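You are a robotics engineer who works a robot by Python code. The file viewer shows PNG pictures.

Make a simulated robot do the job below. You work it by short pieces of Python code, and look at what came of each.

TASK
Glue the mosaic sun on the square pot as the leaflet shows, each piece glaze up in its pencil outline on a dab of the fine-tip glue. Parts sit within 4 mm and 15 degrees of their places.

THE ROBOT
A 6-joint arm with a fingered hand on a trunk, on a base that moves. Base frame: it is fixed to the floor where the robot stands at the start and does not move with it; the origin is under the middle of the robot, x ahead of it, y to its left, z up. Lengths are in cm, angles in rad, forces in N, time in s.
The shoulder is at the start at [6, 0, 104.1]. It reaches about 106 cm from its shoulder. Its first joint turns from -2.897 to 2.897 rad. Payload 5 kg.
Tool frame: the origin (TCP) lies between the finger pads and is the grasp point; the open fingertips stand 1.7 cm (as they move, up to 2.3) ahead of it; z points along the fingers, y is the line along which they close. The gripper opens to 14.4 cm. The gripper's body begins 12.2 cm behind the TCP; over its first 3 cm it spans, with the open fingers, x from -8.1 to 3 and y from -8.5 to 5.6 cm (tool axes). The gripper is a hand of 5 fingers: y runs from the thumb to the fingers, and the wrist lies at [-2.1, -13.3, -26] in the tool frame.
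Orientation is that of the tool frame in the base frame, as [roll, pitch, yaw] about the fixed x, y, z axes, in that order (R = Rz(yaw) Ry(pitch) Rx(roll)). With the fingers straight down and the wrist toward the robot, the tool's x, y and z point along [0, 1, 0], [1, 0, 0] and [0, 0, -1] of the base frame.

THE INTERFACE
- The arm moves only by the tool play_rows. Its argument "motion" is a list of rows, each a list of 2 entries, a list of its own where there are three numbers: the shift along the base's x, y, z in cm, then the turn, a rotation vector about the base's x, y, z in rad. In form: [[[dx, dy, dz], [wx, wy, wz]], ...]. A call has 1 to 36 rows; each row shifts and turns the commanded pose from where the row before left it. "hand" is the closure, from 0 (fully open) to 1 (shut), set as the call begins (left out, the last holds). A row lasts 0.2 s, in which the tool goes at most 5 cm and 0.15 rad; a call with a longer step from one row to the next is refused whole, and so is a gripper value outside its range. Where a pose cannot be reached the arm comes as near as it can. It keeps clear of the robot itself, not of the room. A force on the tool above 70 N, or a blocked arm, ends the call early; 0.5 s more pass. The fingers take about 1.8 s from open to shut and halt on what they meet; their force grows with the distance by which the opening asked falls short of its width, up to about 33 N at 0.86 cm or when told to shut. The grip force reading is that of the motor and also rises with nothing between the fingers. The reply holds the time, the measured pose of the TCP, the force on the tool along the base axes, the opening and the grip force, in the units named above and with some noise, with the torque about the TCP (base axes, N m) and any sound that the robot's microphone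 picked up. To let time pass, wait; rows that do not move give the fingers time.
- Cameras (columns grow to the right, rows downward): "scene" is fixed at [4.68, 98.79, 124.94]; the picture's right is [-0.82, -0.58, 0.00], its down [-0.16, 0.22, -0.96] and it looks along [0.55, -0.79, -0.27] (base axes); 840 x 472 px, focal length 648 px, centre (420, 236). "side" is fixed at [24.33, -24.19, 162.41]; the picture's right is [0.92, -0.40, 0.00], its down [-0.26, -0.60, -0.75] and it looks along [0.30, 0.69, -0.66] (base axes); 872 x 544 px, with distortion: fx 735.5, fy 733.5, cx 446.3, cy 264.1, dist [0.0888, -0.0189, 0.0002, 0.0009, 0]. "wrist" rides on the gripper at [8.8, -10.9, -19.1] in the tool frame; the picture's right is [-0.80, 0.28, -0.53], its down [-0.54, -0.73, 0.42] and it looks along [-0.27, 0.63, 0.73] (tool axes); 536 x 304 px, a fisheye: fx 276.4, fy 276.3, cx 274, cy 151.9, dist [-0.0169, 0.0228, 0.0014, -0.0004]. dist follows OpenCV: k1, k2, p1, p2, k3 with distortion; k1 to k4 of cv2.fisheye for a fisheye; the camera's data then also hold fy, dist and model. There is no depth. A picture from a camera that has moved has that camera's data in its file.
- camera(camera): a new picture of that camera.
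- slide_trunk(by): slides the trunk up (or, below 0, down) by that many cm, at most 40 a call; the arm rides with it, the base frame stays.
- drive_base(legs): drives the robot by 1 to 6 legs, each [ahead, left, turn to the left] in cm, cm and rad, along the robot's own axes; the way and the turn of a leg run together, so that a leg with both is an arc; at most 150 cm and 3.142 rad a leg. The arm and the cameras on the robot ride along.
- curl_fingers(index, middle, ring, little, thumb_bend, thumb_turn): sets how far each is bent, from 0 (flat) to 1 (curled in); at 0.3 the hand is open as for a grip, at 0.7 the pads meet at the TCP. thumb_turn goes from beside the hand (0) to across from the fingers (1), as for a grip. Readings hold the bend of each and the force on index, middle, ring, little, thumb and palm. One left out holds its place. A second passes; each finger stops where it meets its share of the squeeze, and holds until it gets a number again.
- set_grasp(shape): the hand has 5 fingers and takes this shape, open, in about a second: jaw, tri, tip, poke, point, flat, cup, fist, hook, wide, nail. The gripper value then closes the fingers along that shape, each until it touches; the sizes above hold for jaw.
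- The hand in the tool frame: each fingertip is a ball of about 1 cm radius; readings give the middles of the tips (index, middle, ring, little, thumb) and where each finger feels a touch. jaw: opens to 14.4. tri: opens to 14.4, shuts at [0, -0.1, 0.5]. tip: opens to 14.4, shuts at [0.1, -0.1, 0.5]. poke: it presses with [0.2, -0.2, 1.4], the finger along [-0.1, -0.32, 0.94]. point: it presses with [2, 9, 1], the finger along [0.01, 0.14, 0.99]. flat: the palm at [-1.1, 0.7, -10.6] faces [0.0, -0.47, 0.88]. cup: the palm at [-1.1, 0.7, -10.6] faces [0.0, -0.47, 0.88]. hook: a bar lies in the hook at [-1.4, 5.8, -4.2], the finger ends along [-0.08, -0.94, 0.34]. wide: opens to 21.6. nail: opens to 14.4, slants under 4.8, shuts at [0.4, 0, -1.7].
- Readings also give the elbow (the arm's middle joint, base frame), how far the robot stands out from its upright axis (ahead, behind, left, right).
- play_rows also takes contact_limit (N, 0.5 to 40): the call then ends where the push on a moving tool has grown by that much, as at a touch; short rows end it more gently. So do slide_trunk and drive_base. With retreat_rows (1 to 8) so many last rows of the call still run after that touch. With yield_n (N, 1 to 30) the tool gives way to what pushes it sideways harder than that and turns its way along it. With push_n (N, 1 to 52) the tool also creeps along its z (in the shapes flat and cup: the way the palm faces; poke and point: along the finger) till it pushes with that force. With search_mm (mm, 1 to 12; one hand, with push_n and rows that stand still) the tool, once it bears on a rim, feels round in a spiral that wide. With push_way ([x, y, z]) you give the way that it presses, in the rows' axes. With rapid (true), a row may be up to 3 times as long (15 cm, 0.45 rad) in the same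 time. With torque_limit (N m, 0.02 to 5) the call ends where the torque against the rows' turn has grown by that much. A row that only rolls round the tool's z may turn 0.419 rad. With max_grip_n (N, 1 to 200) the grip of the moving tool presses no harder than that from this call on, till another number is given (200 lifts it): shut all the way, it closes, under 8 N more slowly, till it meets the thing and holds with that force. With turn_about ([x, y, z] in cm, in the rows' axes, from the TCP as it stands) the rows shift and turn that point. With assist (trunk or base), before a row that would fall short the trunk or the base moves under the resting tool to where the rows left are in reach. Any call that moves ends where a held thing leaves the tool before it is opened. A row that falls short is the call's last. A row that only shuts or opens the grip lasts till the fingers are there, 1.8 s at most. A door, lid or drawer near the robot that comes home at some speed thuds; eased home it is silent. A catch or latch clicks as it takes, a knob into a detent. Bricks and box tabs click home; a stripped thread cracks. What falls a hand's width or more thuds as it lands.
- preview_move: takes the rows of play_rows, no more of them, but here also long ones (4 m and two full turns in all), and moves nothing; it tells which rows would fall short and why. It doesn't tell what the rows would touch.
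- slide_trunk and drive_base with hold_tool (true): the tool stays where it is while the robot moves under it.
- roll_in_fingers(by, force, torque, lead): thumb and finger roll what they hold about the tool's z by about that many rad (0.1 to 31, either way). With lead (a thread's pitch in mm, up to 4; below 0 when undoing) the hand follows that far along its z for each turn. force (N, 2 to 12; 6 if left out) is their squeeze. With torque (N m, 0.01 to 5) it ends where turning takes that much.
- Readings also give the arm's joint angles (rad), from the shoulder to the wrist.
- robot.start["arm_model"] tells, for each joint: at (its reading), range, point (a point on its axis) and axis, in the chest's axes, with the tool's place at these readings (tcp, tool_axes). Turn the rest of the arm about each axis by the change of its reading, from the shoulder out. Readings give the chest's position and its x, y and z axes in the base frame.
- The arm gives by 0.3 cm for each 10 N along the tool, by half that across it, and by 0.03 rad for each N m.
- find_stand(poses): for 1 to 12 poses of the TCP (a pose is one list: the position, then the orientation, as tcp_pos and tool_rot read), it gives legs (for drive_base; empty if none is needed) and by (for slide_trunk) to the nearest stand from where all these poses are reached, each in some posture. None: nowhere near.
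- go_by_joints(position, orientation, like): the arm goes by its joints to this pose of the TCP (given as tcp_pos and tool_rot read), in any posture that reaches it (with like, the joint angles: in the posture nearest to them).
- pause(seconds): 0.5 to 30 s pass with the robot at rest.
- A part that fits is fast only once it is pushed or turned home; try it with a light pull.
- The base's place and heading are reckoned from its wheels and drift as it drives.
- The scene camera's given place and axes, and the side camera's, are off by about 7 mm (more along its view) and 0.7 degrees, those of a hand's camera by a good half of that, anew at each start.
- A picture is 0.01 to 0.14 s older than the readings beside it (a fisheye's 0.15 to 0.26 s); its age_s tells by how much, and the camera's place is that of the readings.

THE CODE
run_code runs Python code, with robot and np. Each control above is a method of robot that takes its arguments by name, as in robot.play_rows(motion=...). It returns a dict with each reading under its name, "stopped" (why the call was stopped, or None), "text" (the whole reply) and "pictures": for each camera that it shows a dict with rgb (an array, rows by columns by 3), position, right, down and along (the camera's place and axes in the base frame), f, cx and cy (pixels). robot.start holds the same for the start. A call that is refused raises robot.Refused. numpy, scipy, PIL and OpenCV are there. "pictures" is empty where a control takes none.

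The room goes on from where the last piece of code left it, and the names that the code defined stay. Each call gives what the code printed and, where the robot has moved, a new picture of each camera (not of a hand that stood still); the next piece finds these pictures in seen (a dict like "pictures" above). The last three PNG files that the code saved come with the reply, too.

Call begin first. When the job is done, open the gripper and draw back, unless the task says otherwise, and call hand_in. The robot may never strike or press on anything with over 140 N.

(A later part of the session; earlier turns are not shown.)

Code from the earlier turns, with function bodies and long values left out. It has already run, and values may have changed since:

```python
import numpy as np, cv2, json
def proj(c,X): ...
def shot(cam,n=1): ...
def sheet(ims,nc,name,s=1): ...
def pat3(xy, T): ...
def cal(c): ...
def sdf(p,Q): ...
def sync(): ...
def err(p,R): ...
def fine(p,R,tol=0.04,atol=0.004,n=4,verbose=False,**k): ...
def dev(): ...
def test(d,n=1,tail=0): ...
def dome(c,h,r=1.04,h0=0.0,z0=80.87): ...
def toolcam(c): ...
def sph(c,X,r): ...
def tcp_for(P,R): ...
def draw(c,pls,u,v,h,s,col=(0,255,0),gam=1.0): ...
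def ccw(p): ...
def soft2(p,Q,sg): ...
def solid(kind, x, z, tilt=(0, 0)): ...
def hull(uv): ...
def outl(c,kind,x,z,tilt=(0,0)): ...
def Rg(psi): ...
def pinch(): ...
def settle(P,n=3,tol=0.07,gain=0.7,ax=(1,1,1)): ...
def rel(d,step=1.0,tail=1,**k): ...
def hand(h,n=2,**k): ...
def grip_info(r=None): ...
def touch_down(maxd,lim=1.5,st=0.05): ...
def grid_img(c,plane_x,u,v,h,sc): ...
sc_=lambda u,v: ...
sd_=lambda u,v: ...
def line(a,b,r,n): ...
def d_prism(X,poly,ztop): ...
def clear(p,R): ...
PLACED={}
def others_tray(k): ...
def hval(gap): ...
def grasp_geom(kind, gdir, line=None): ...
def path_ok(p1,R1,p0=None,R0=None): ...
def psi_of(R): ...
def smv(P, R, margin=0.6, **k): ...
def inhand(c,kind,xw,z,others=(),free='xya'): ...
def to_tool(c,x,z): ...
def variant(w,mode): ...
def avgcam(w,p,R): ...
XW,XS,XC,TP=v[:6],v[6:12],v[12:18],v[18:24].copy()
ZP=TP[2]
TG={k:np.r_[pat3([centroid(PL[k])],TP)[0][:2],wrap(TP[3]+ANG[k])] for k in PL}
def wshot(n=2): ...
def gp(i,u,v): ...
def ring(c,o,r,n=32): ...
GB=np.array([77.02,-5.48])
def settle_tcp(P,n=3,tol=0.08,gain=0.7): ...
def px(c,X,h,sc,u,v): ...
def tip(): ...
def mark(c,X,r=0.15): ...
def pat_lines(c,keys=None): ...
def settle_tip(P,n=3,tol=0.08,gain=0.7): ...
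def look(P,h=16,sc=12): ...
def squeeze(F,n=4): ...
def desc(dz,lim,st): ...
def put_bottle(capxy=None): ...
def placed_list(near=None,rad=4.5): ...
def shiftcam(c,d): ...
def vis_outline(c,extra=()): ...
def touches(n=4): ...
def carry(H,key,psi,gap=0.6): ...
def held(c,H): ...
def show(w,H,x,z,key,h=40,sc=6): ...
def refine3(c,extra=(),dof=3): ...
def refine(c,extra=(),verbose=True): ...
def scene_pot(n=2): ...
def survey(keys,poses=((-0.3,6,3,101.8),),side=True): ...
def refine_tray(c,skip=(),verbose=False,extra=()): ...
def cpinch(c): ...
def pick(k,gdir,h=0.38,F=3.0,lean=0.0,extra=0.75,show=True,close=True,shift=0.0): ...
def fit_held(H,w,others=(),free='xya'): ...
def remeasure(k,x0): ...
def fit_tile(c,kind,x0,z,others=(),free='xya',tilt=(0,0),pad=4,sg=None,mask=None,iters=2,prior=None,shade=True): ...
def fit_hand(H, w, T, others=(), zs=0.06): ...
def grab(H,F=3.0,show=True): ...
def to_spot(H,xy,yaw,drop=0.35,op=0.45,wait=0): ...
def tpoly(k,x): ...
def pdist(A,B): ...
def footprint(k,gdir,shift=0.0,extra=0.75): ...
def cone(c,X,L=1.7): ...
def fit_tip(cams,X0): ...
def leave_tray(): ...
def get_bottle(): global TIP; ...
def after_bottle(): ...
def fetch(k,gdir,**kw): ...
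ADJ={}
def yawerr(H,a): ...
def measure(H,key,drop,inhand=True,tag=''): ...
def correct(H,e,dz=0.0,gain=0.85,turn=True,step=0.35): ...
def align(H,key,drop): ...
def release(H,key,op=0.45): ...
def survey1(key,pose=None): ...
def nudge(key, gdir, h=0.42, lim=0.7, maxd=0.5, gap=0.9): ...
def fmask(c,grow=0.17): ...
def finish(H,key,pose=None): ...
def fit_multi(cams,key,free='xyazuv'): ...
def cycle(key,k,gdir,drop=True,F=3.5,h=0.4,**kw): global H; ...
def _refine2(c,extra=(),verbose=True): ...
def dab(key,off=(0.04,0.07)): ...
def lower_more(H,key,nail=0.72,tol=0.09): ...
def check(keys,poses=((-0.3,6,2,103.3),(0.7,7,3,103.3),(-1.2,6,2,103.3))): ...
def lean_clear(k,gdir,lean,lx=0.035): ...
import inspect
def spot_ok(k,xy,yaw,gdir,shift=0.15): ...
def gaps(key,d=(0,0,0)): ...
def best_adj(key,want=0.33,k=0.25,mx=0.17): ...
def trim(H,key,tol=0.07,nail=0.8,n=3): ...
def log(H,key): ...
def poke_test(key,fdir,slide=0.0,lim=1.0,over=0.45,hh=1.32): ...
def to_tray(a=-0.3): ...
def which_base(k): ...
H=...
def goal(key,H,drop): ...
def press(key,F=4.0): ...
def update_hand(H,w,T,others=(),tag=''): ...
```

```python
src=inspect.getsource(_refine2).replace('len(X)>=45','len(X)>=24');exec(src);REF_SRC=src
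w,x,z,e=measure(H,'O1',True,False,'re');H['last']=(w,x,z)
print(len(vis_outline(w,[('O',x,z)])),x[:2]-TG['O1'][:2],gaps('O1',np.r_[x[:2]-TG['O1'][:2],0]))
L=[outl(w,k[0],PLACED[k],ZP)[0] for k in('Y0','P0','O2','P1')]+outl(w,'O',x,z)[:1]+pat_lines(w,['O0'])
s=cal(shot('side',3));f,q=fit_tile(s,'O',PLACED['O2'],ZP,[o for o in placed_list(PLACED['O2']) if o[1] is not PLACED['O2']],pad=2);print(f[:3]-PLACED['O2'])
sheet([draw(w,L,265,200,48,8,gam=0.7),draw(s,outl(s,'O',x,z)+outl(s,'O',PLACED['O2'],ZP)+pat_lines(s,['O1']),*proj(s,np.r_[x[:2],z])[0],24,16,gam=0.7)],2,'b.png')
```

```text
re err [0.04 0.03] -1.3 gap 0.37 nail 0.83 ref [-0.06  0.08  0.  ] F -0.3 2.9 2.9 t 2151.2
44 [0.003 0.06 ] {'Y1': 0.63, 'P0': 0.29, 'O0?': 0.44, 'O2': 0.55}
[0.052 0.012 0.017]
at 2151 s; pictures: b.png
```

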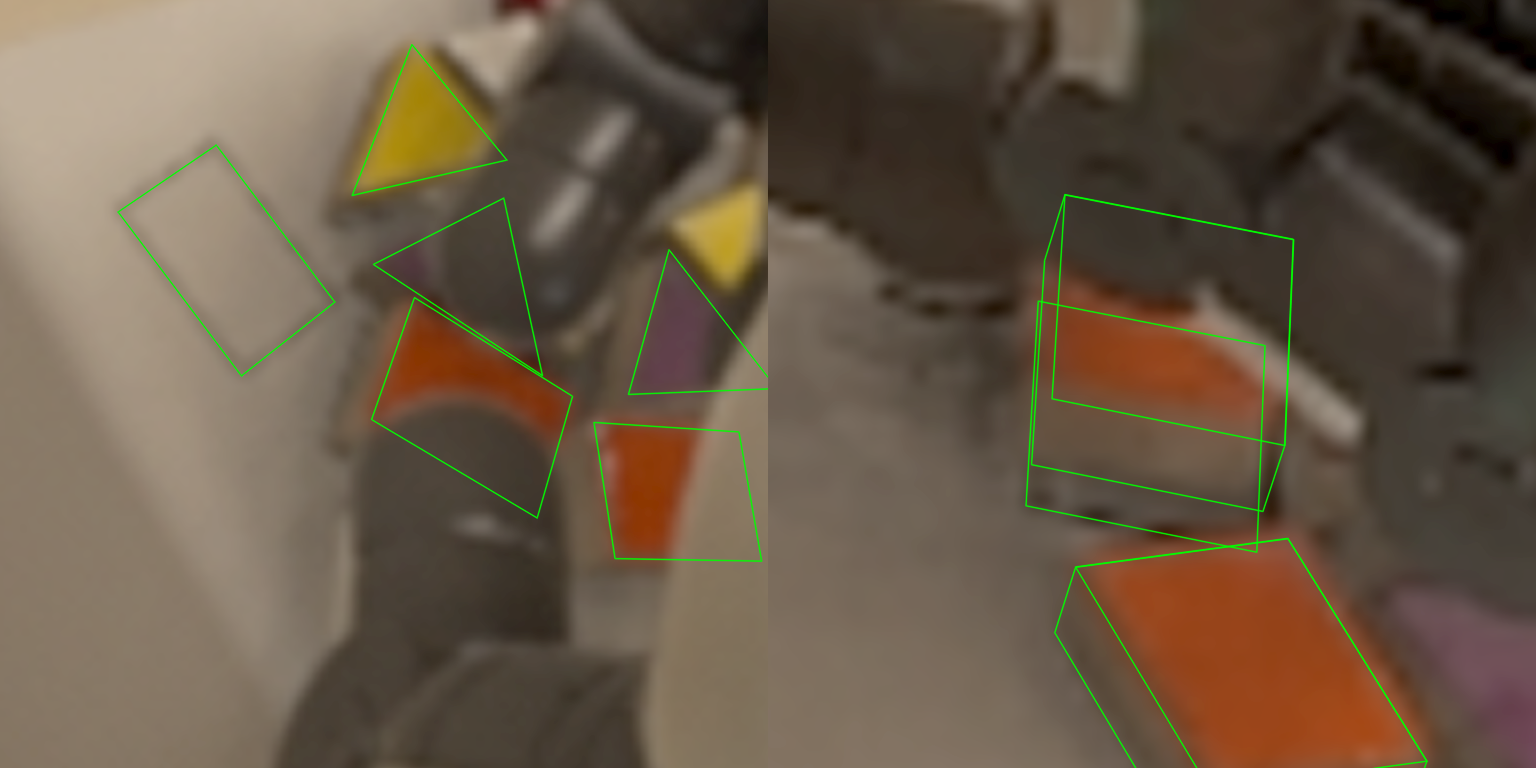

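```python
trim(H,'O1',nail=0.83,tol=0.1,n=0);finish(H,'O1');log(H,'O1')
print(gaps('O0'),best_adj('O0'))
```

```text
pred [0.   0.06]
released O1 t 2152.7 dab age 48 ff 0.1 0.0
SET O1 off [-0.18  0.05] |0.19| turn -2.0 tilt [-2.  0.] res 0.15
  pressed [5.2, 0.0, 0.0, 0.1, 0.0, 0.1] Fz 4.27 at [0.31 0.28 0.64] t 2164.7
SET O1 off [-0.2   0.05] |0.20| turn -1.2 tilt [2. 0.] res 0.13
  release shift in tool axes ('O1', [0.0, -0.01, -0.09], [-0.13, -0.14])
{'Y0': 0.54, 'P0': 0.19, 'O1': 0.63} [-0.06  0.1   0.  ]
at 2167 s; pictures: scene, wrist, side, set.png
```

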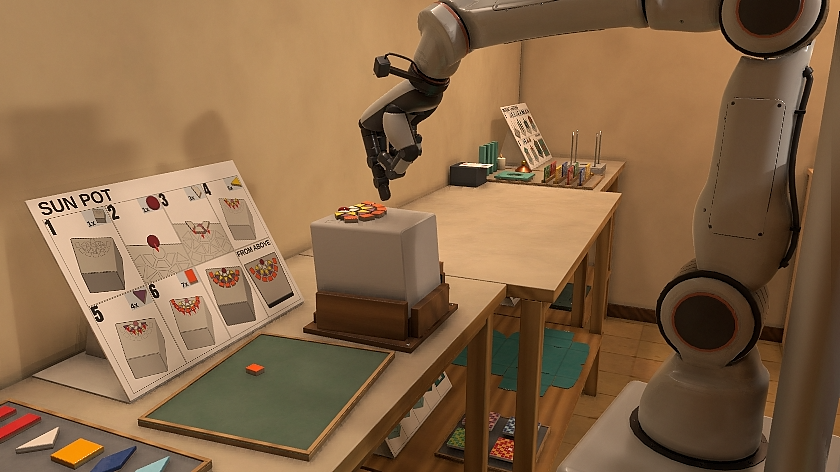

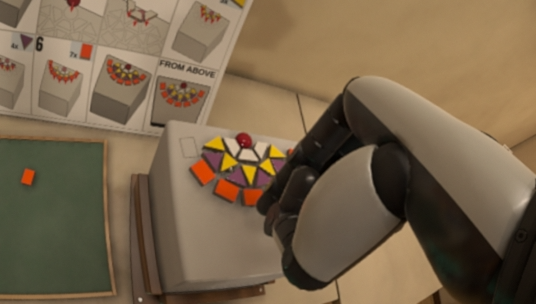

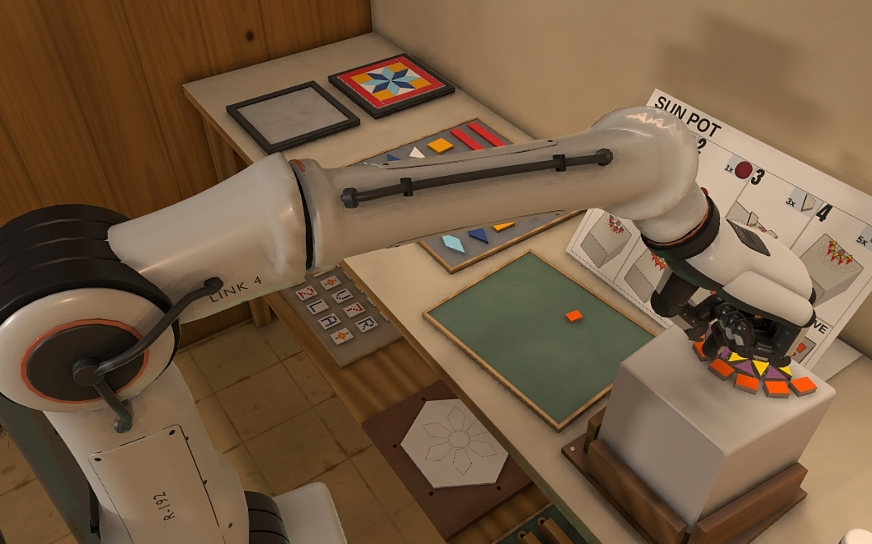

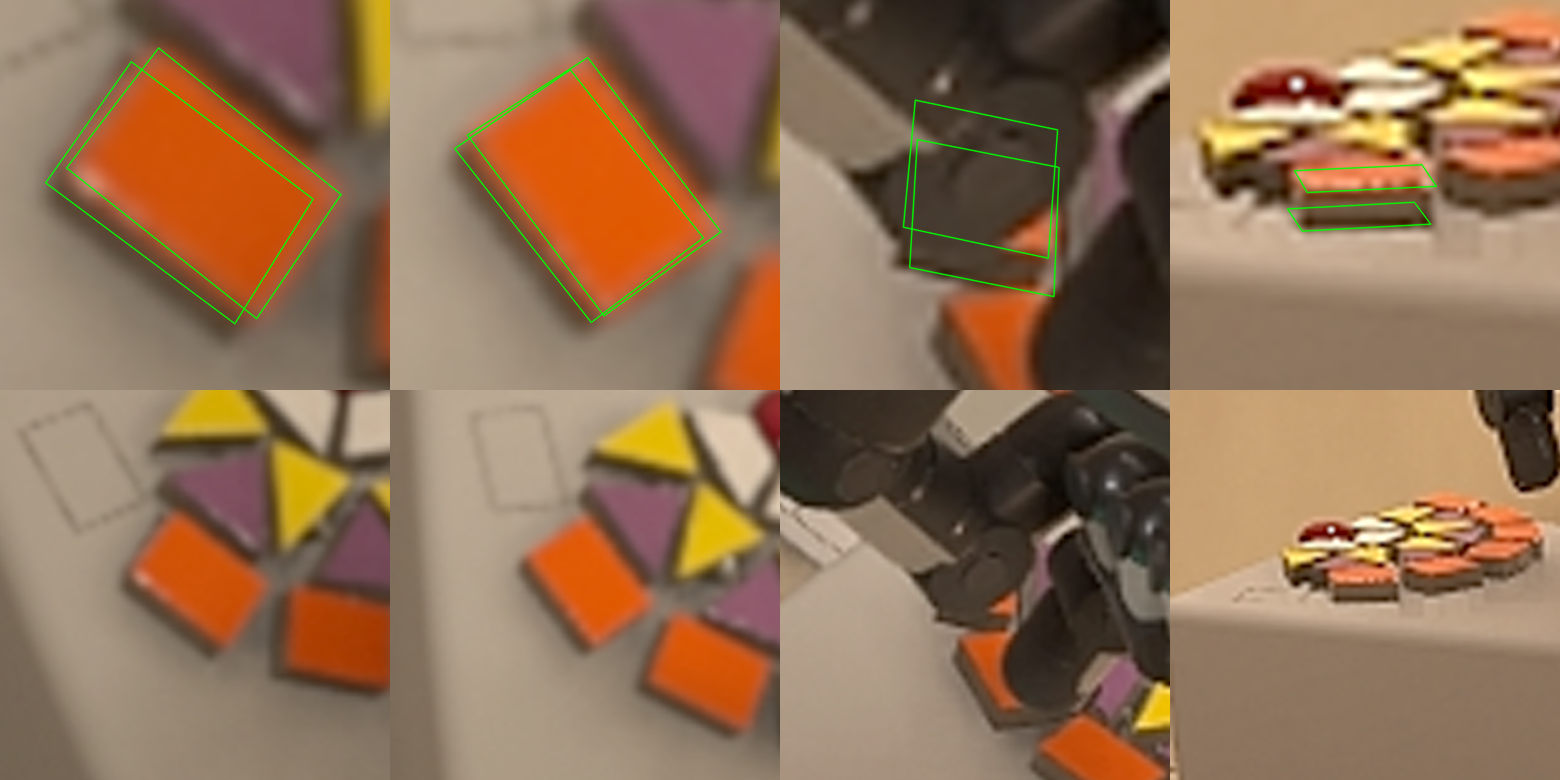

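```python
old=PLACED['O1'].copy()
poke_test('O1',0.0,lim=1.3,over=0.5,hh=1.42)
print(PLACED['O1']-old)
```

```text
start ff [0.1, 0.0, 0.0, 0.1, 0.0, 0.0] [ 0.14 -0.02  1.37]
   0.06 0.1 None [-0.4, -0.1, -0.1]
   0.12 0.4 [ 0.01 -0.16  0.69] [0.6, 0.5, 0.2]
   0.18 0.1 None [0.5, 1.1, -0.7]
   0.24 0.1 None [0.7, 0.7, -0.5]
   0.3 1.9 [-0.08 -0.24  0.67] [-0.4, 1.5, 1.1]
SET O1 off [-0.2   0.05] |0.20| turn -1.4 tilt [4. 0.] res 0.14
[-0.008  0.001 -0.002]
at 2175 s; pictures: scene, wrist, side
```

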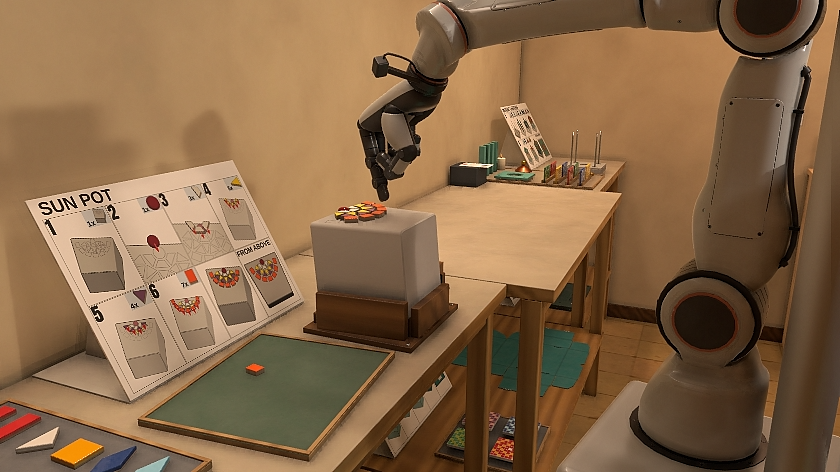

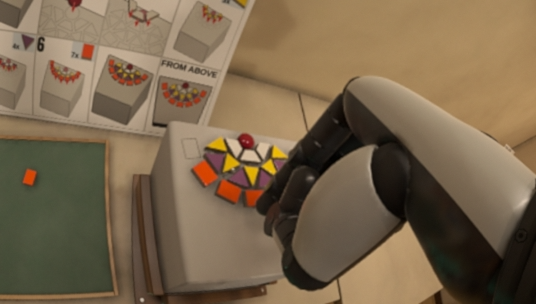

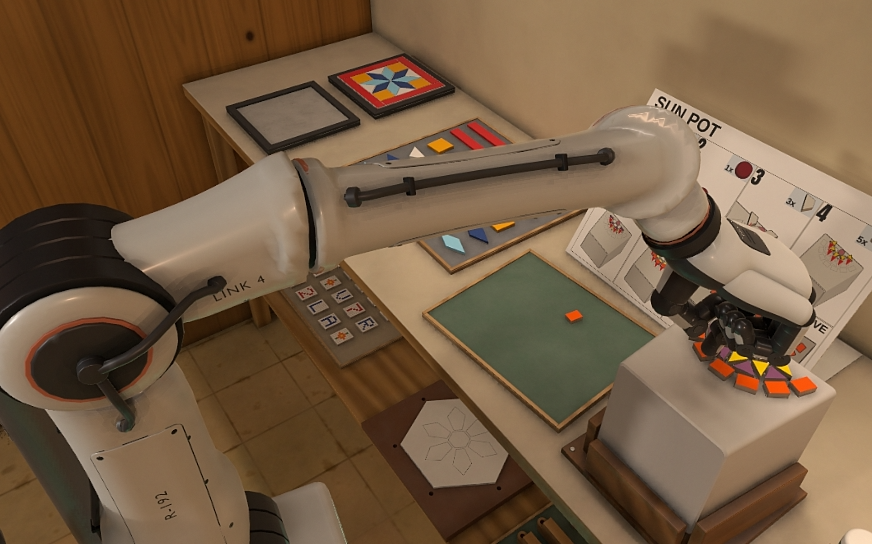

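```python
BIAS=np.array([-0.09,-0.06,0]);ADJ['O0']=np.array([-0.04,0.07,0.0])
cycle('O0','Oe',0.0,True,F=4.0,h=0.46,shift=0.27)
w,x,z=H['last']
L=[outl(w,k[0],PLACED[k],ZP)[0] for k in('Y0','P0','O1','Y1','W0')]+outl(w,'O',x,z)[:1]+pat_lines(w,['O0'])
s=cal(shot('side',3));c=scene_pot(4)
sheet([draw(w,L,280,195,40,6.5,gam=0.7)]+[draw(q,outl(q,'O',x,z)+outl(q,'O',PLACED['O1'],ZP)+pat_lines(q,['O0']),*proj(q,np.r_[x[:2],z])[0],26,10,gam=0.7) for q in(s,c)],3,'b.png')
```

```text
footprint (-87, None, array([11. ,  8.4,  6.9]))
tip [-0.08  0.3   8.52] [2.6, 3.3, 0.0, 0.0, 5.9, 0.0] 2.52 t 2189.7
dab O0 tip at [-0.11  0.08 -0.2 ] [0.22, 0.15, -0.08] t 2200.6
cap err [-0.104  0.034]
  in to 91.39 [-0.6, -0.8, -0.2] [0.03, 0.06, 0.01] True
  in to 89.98 [1.3, 0.2, 0.5] [0.01, -0.08, -0.01] True
  open 5.34 [0.0, 0.0, 0.0, 0.0, 0.0, 0.1]
Oe psi -87 hover fit [-0.15 -0.12  0.05] 0.13 w 1.62
  low fit 2 [0.01 0.15 0.01] 0.12 off [ 0.04  0.08 -0.03] h 0.43 ff [0.0, 0.1, 0.1, 0.0, 0.0, 0.1]
 t 2230.9 pinch [74.41 42.07 81.29] w 0.95 ff 2.9 2.8 tips [0.41, 1.39, -1.59] [0.32, -1.72, -1.87] touch [[-0.16, 0.63, -0.82], [-0.3, -0.9, -0.67]] F [-0.24, 0.07, 0.12] None
  closed fit [-0.09  0.11 -0.  ] 0.11 tool [ 0.03 -0.09 -0.12] turn in grip 0
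  lifted in hand [ 0.08 -0.14 -0.14] turn 0 tilt [ 2. -2.] res 0.12 [-0.    0.02] T [[-0.23, 0.67, -0.81], [-0.35, -0.93, -0.69]]
place psi -65
  high in hand [ 0.07 -0.11 -0.12] turn -1 tilt [1. 1.] res 0.14 [-0.01 -0.02] T [[-0.19, 0.7, -0.8], [-0.31, -0.87, -0.7]]
  high err [-0.58  0.21] 0.3 gap 1.72 nail 2.15 ref [0. 0. 0.] F 0.21 3.0 3.0 t 2238.1
  mid in hand [ 0.05 -0.04 -0.09] turn -1 tilt [-2.  4.] res 0.14 [ 0.01 -0.03] T [[-0.19, 0.81, -0.71], [-0.22, -0.77, -0.68]]
  mid err [0.01 0.18] 0.4 gap 0.86 nail 1.31 ref [0. 0. 0.] F -0.28 3.5 3.5 t 2240.1
  mid2 err [-0.1 -0. ] 0.5 gap 0.82 nail 1.26 ref [0. 0. 0.] F 0.5 3.4 3.5 t 2240.6
  low in hand [ 0.04 -0.03 -0.08] turn -2 tilt [-2.  2.] res 0.14 [ 0.02 -0.01] T [[-0.22, 0.81, -0.69], [-0.22, -0.79, -0.69]]
  low err [0.06 0.  ] 0.7 gap 0.53 nail 0.99 ref [0. 0. 0.] F -0.03 3.5 3.5 t 2242.0
  low err [-0.02 -0.09] 0.7 gap 0.42 nail 0.88 ref [0. 0. 0.] F -0.3 3.3 3.3 t 2242.7
  low err [0.02 0.1 ] 0.7 gap 0.39 nail 0.85 ref [0. 0. 0.] F -0.2 3.2 3.1 t 2243.2
  low err [0.03 0.09] 0.7 gap 0.39 nail 0.85 ref [0. 0. 0.] F 0.0 3.1 3.1 t 2243.7
at 2244 s; pictures: scene, wrist, side, pick.png, align.png, b.png
```

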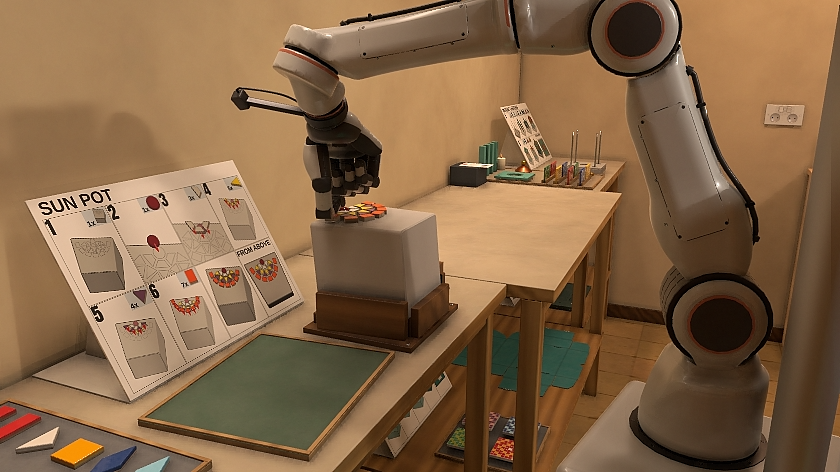

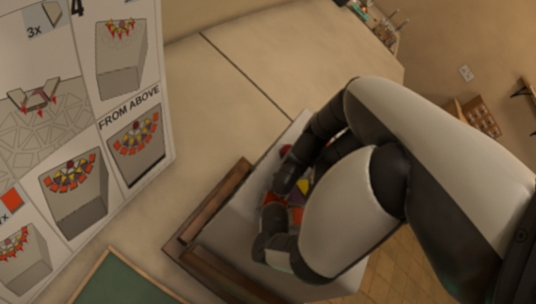

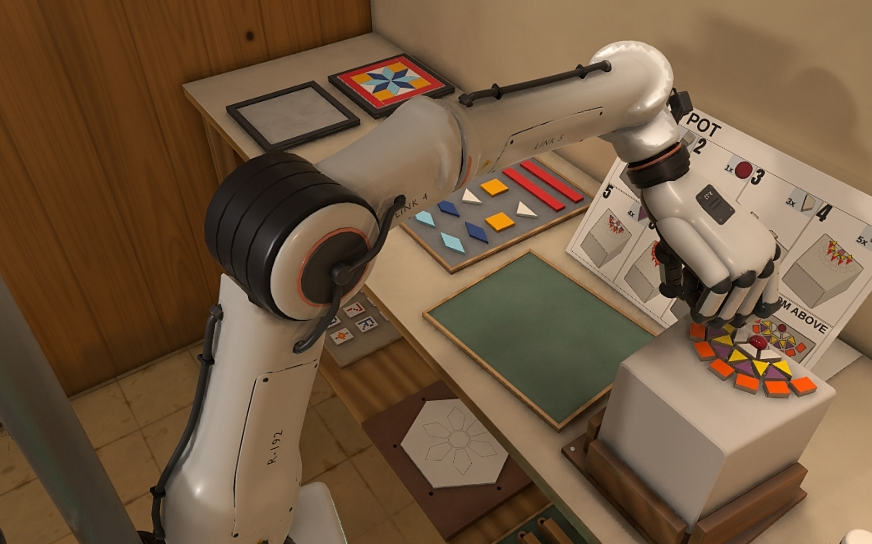

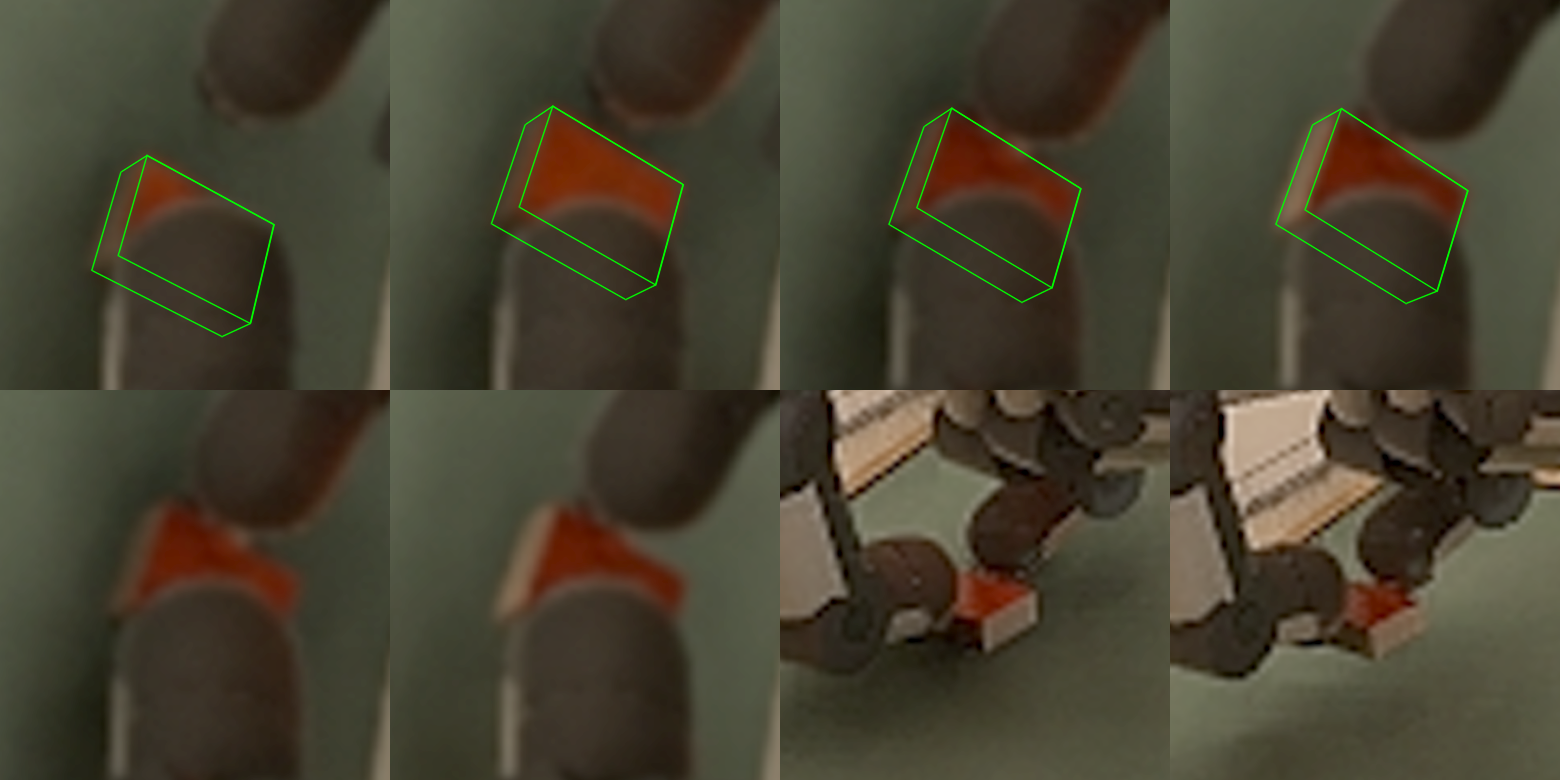

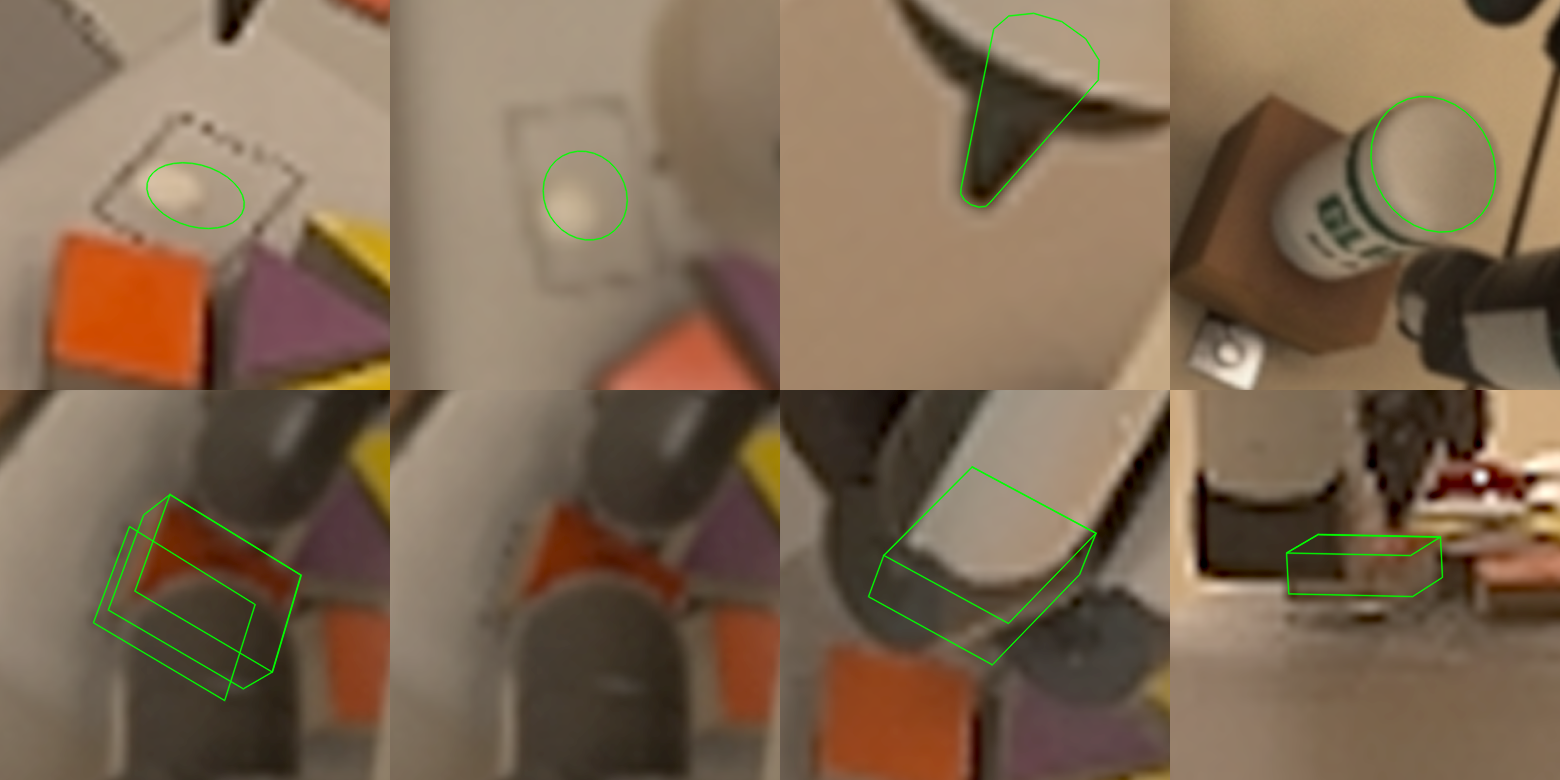

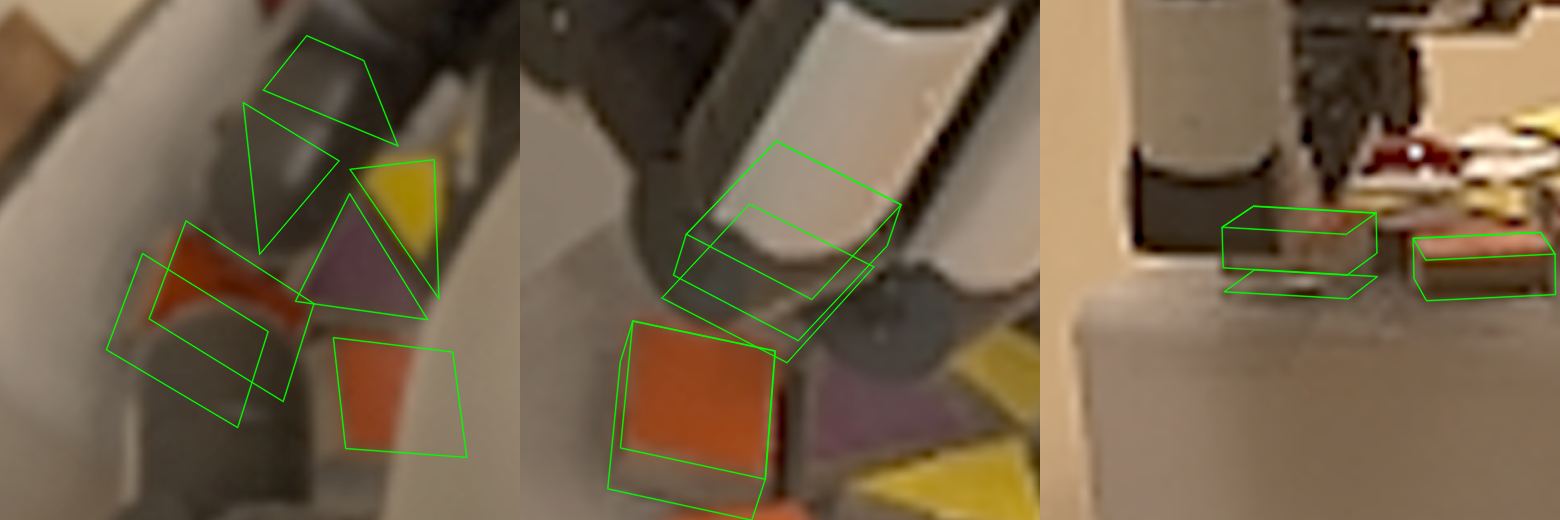

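```python
trim(H,'O0',nail=0.85,tol=0.2,n=0);finish(H,'O0');log(H,'O0')
```

```text
pred [ 0.04 -0.04]
released O0 t 2245.2 dab age 45 ff 0.0 0.1
SET O0 off [-0.09  0.03] |0.09| turn -1.9 tilt [ 2. -1.] res 0.15
  pressed [3.2, 0.0, 0.0, 0.1, 0.0, 0.1] Fz 3.36 at [0.22 0.03 0.84] t 2256.8
SET O0 off [-0.08  0.02] |0.08| turn -2.0 tilt [ 3. -1.] res 0.15
  release shift in tool axes ('O0', [0.04, -0.03, -0.09], [-0.08, -0.11])
at 2259 s; pictures: scene, wrist, side, set.png
```

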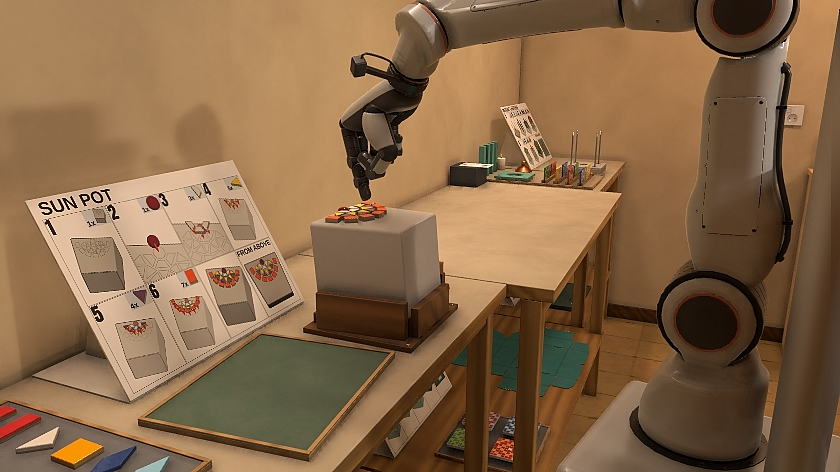

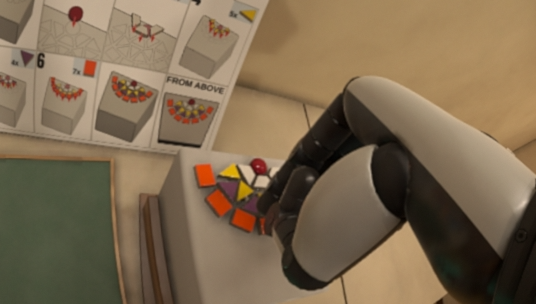

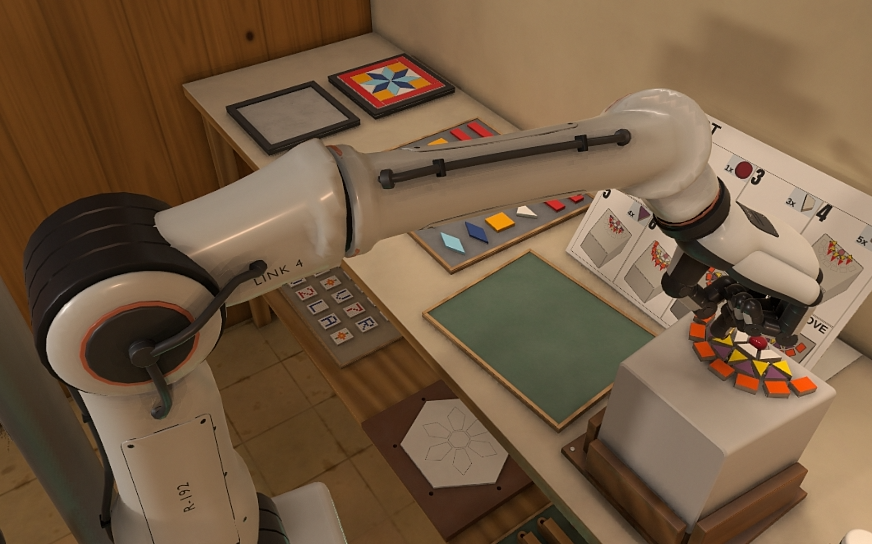

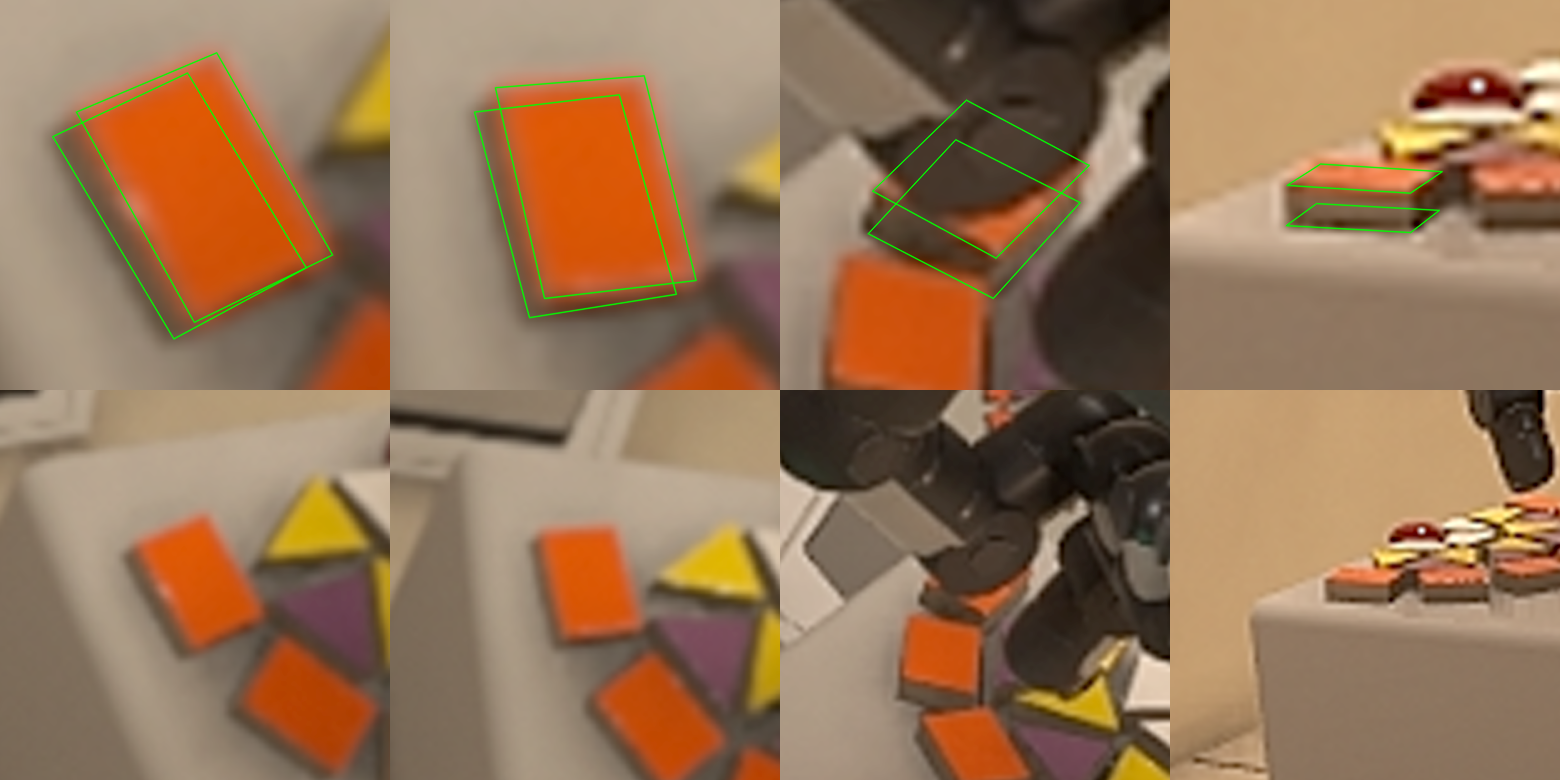

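```python
keys=[k for k in TG if k!='R0']
out,cams,s,c=check(keys)
f,e=fit_tile(cams[0],'R',PLACED['R0'],ZP,[o for o in placed_list(PLACED['R0']) if o[1] is not PLACED['R0']],pad=3);print('R0',(f[:2]-TG['R0'][:2]).round(2))
print('max off',max((round(float(np.linalg.norm(PLACED[k][:2]-TG[k][:2])),2),k) for k in PLACED))
X=pat3([[3,0]],TP)[0]
sheet([draw(cams[0],[],*proj(cams[0],X)[0],90,4.2),draw(s,[],760,345,90,4.2)],2,'b.png')
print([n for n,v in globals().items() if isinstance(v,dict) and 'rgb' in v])
```

```text
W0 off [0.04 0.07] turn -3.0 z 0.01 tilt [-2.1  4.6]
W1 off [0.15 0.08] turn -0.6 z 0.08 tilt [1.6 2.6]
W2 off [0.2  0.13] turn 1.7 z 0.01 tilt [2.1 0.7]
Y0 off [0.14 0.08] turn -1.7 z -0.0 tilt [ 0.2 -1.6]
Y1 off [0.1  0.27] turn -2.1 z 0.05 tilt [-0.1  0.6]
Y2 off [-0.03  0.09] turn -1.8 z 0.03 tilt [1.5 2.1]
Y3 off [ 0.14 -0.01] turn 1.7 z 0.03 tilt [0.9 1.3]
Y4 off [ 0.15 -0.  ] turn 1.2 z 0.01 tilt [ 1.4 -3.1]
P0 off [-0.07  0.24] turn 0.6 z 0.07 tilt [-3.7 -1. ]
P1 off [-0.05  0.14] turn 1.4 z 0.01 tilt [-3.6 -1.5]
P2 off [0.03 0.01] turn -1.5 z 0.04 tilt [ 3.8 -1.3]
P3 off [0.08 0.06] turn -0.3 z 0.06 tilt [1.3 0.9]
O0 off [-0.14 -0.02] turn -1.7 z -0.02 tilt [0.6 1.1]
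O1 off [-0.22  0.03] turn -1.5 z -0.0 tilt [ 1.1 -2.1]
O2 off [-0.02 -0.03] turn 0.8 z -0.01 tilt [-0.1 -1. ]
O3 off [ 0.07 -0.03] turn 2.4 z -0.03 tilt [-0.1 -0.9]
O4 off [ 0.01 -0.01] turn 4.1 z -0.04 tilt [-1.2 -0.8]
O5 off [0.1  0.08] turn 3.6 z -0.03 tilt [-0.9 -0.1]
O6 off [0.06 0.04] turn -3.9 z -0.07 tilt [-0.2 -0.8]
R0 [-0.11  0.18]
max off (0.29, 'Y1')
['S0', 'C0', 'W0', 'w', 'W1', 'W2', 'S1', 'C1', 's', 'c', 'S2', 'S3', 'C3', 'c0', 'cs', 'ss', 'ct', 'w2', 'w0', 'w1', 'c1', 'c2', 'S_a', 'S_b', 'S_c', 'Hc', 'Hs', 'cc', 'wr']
at 2268 s; pictures: scene, wrist, side, a.png, b.png
```

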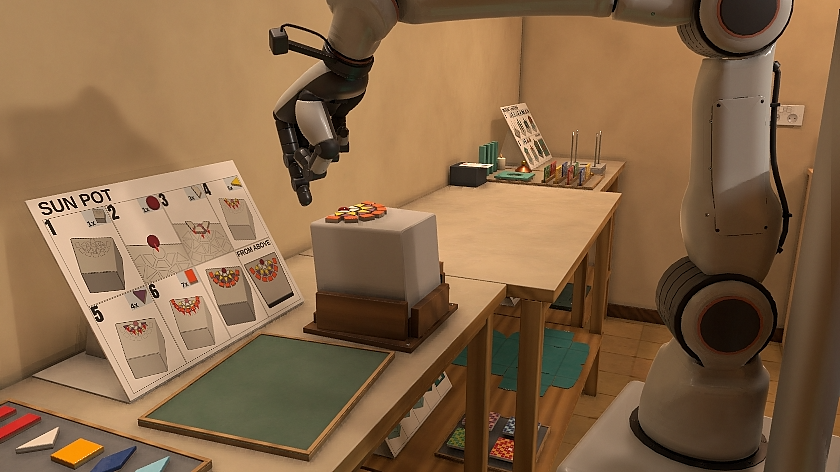

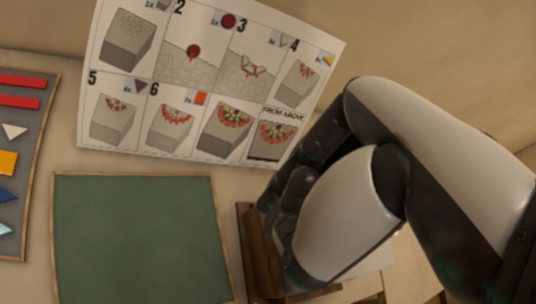

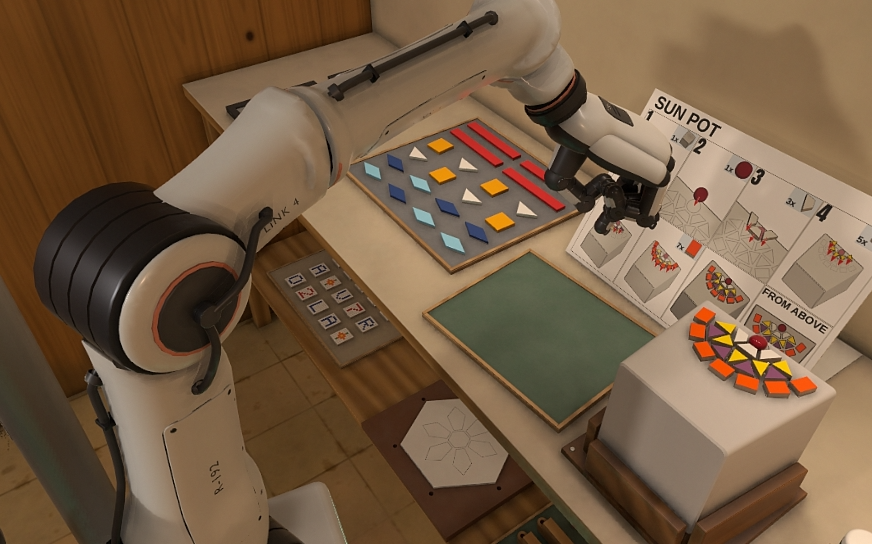

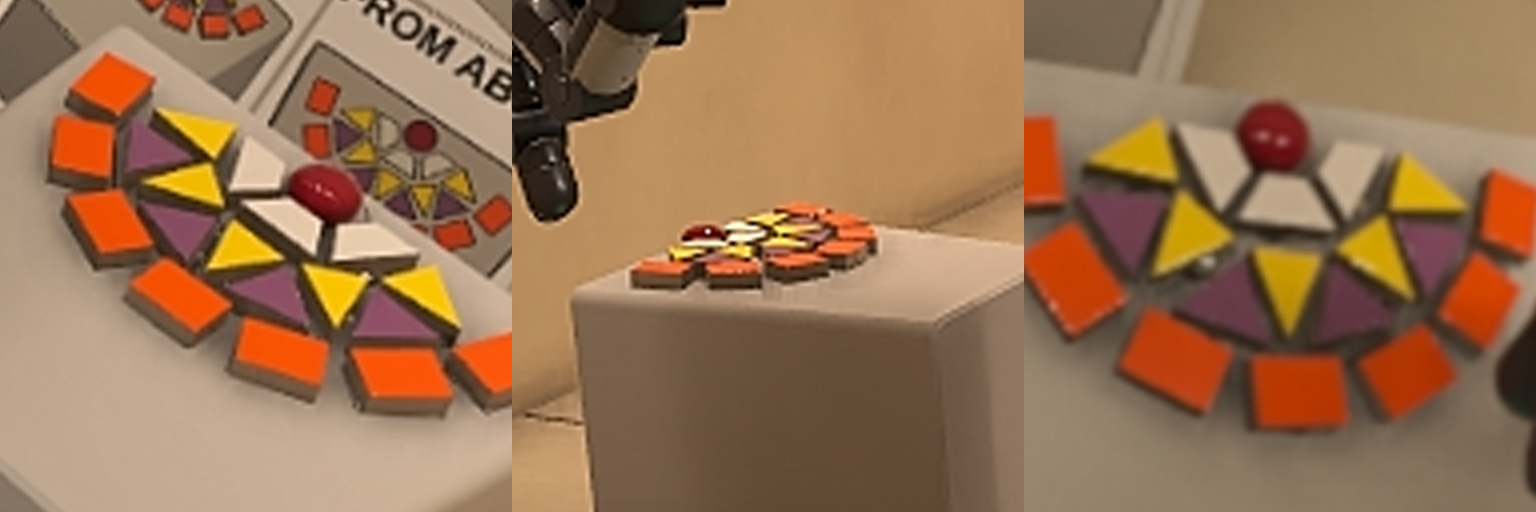

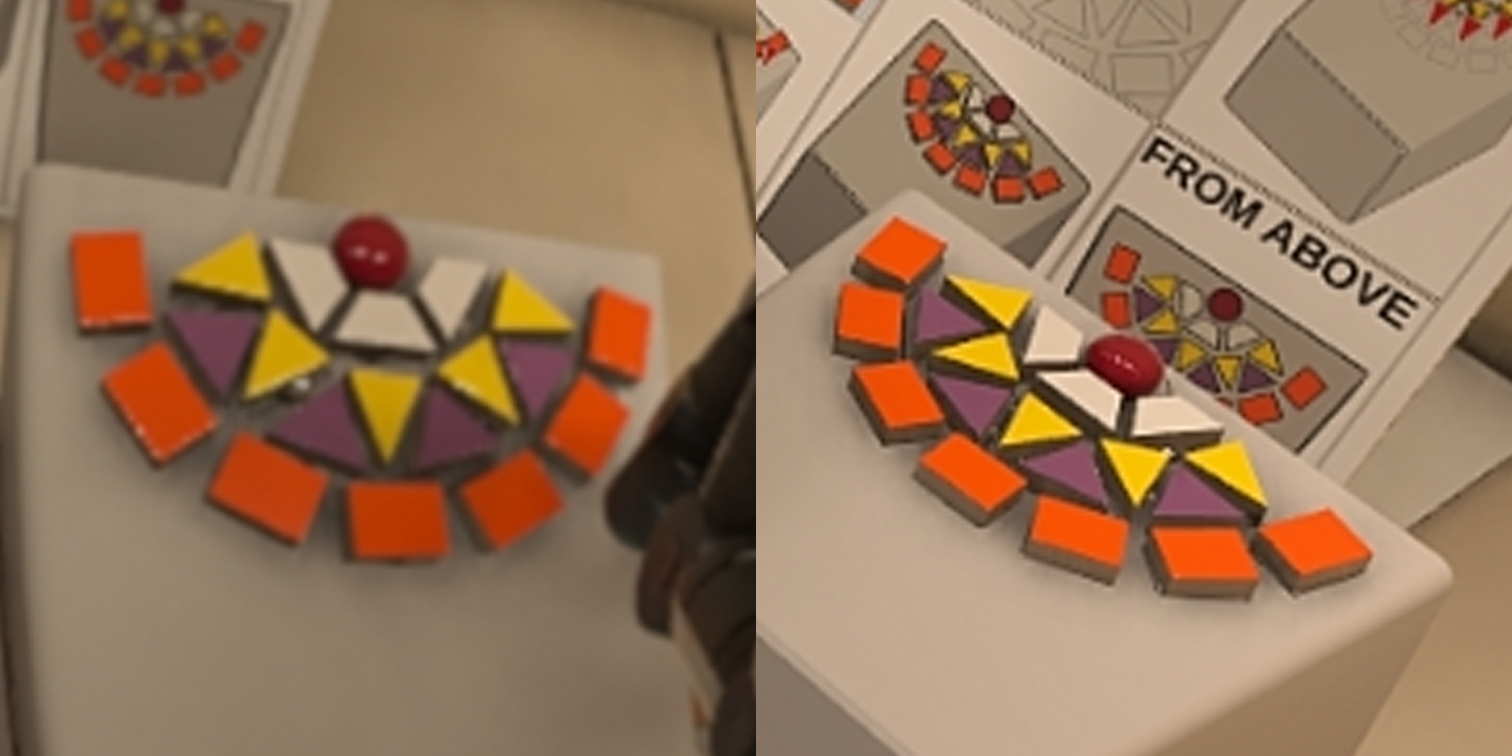

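```python
Xb=np.r_[GB,89.5]
cands=[]
for n,v in list(globals().items()):
    L=[(n,v)] if isinstance(v,dict) and 'rgb' in v else ([(n+'[%d]'%i,u) for i,u in enumerate(v) if isinstance(u,dict) and 'rgb' in u] if isinstance(v,(list,tuple)) else [])
    for nm,u in L:
        try:
            p=proj(u,Xb)[0];Hh,Ww=u['rgb'].shape[:2];d=(Xb-u['position'])
            if 10<p[0]<Ww-10 and 10<p[1]<Hh-10 and d@u['along']>0 and u.get('model')=='fisheye' and not fmask(u)[int(p[1]),int(p[0])]: cands.append((nm,u,p,np.linalg.norm(d)))
        except Exception as e: pass
print([(n,round(d),u['position'].round(0).tolist()) for n,u,p,d in cands])
cands.sort(key=lambda t:t[3])
if cands: sheet([draw(u,[],*p,40,4.8) for n,u,p,d in cands[:8]],4,'b.png');print([c_[0] for c_ in cands[:8]])
```

```text
[('w', 50, [80.0, 36.0, 118.0]), ('w0', 24, [65.0, 1.0, 109.0]), ('GV[0]', 33, [61.0, -7.0, 118.0]), ('GV[1]', 34, [66.0, 5.0, 120.0]), ('GV[2]', 33, [67.0, -18.0, 118.0]), ('GV[3]', 26, [63.0, -9.0, 111.0]), ('cams[2]', 47, [75.0, 28.0, 123.0])]
['w0', 'GV[3]', 'GV[2]', 'GV[0]', 'GV[1]', 'cams[2]', 'w']
at 2268 s; pictures: b.png
```

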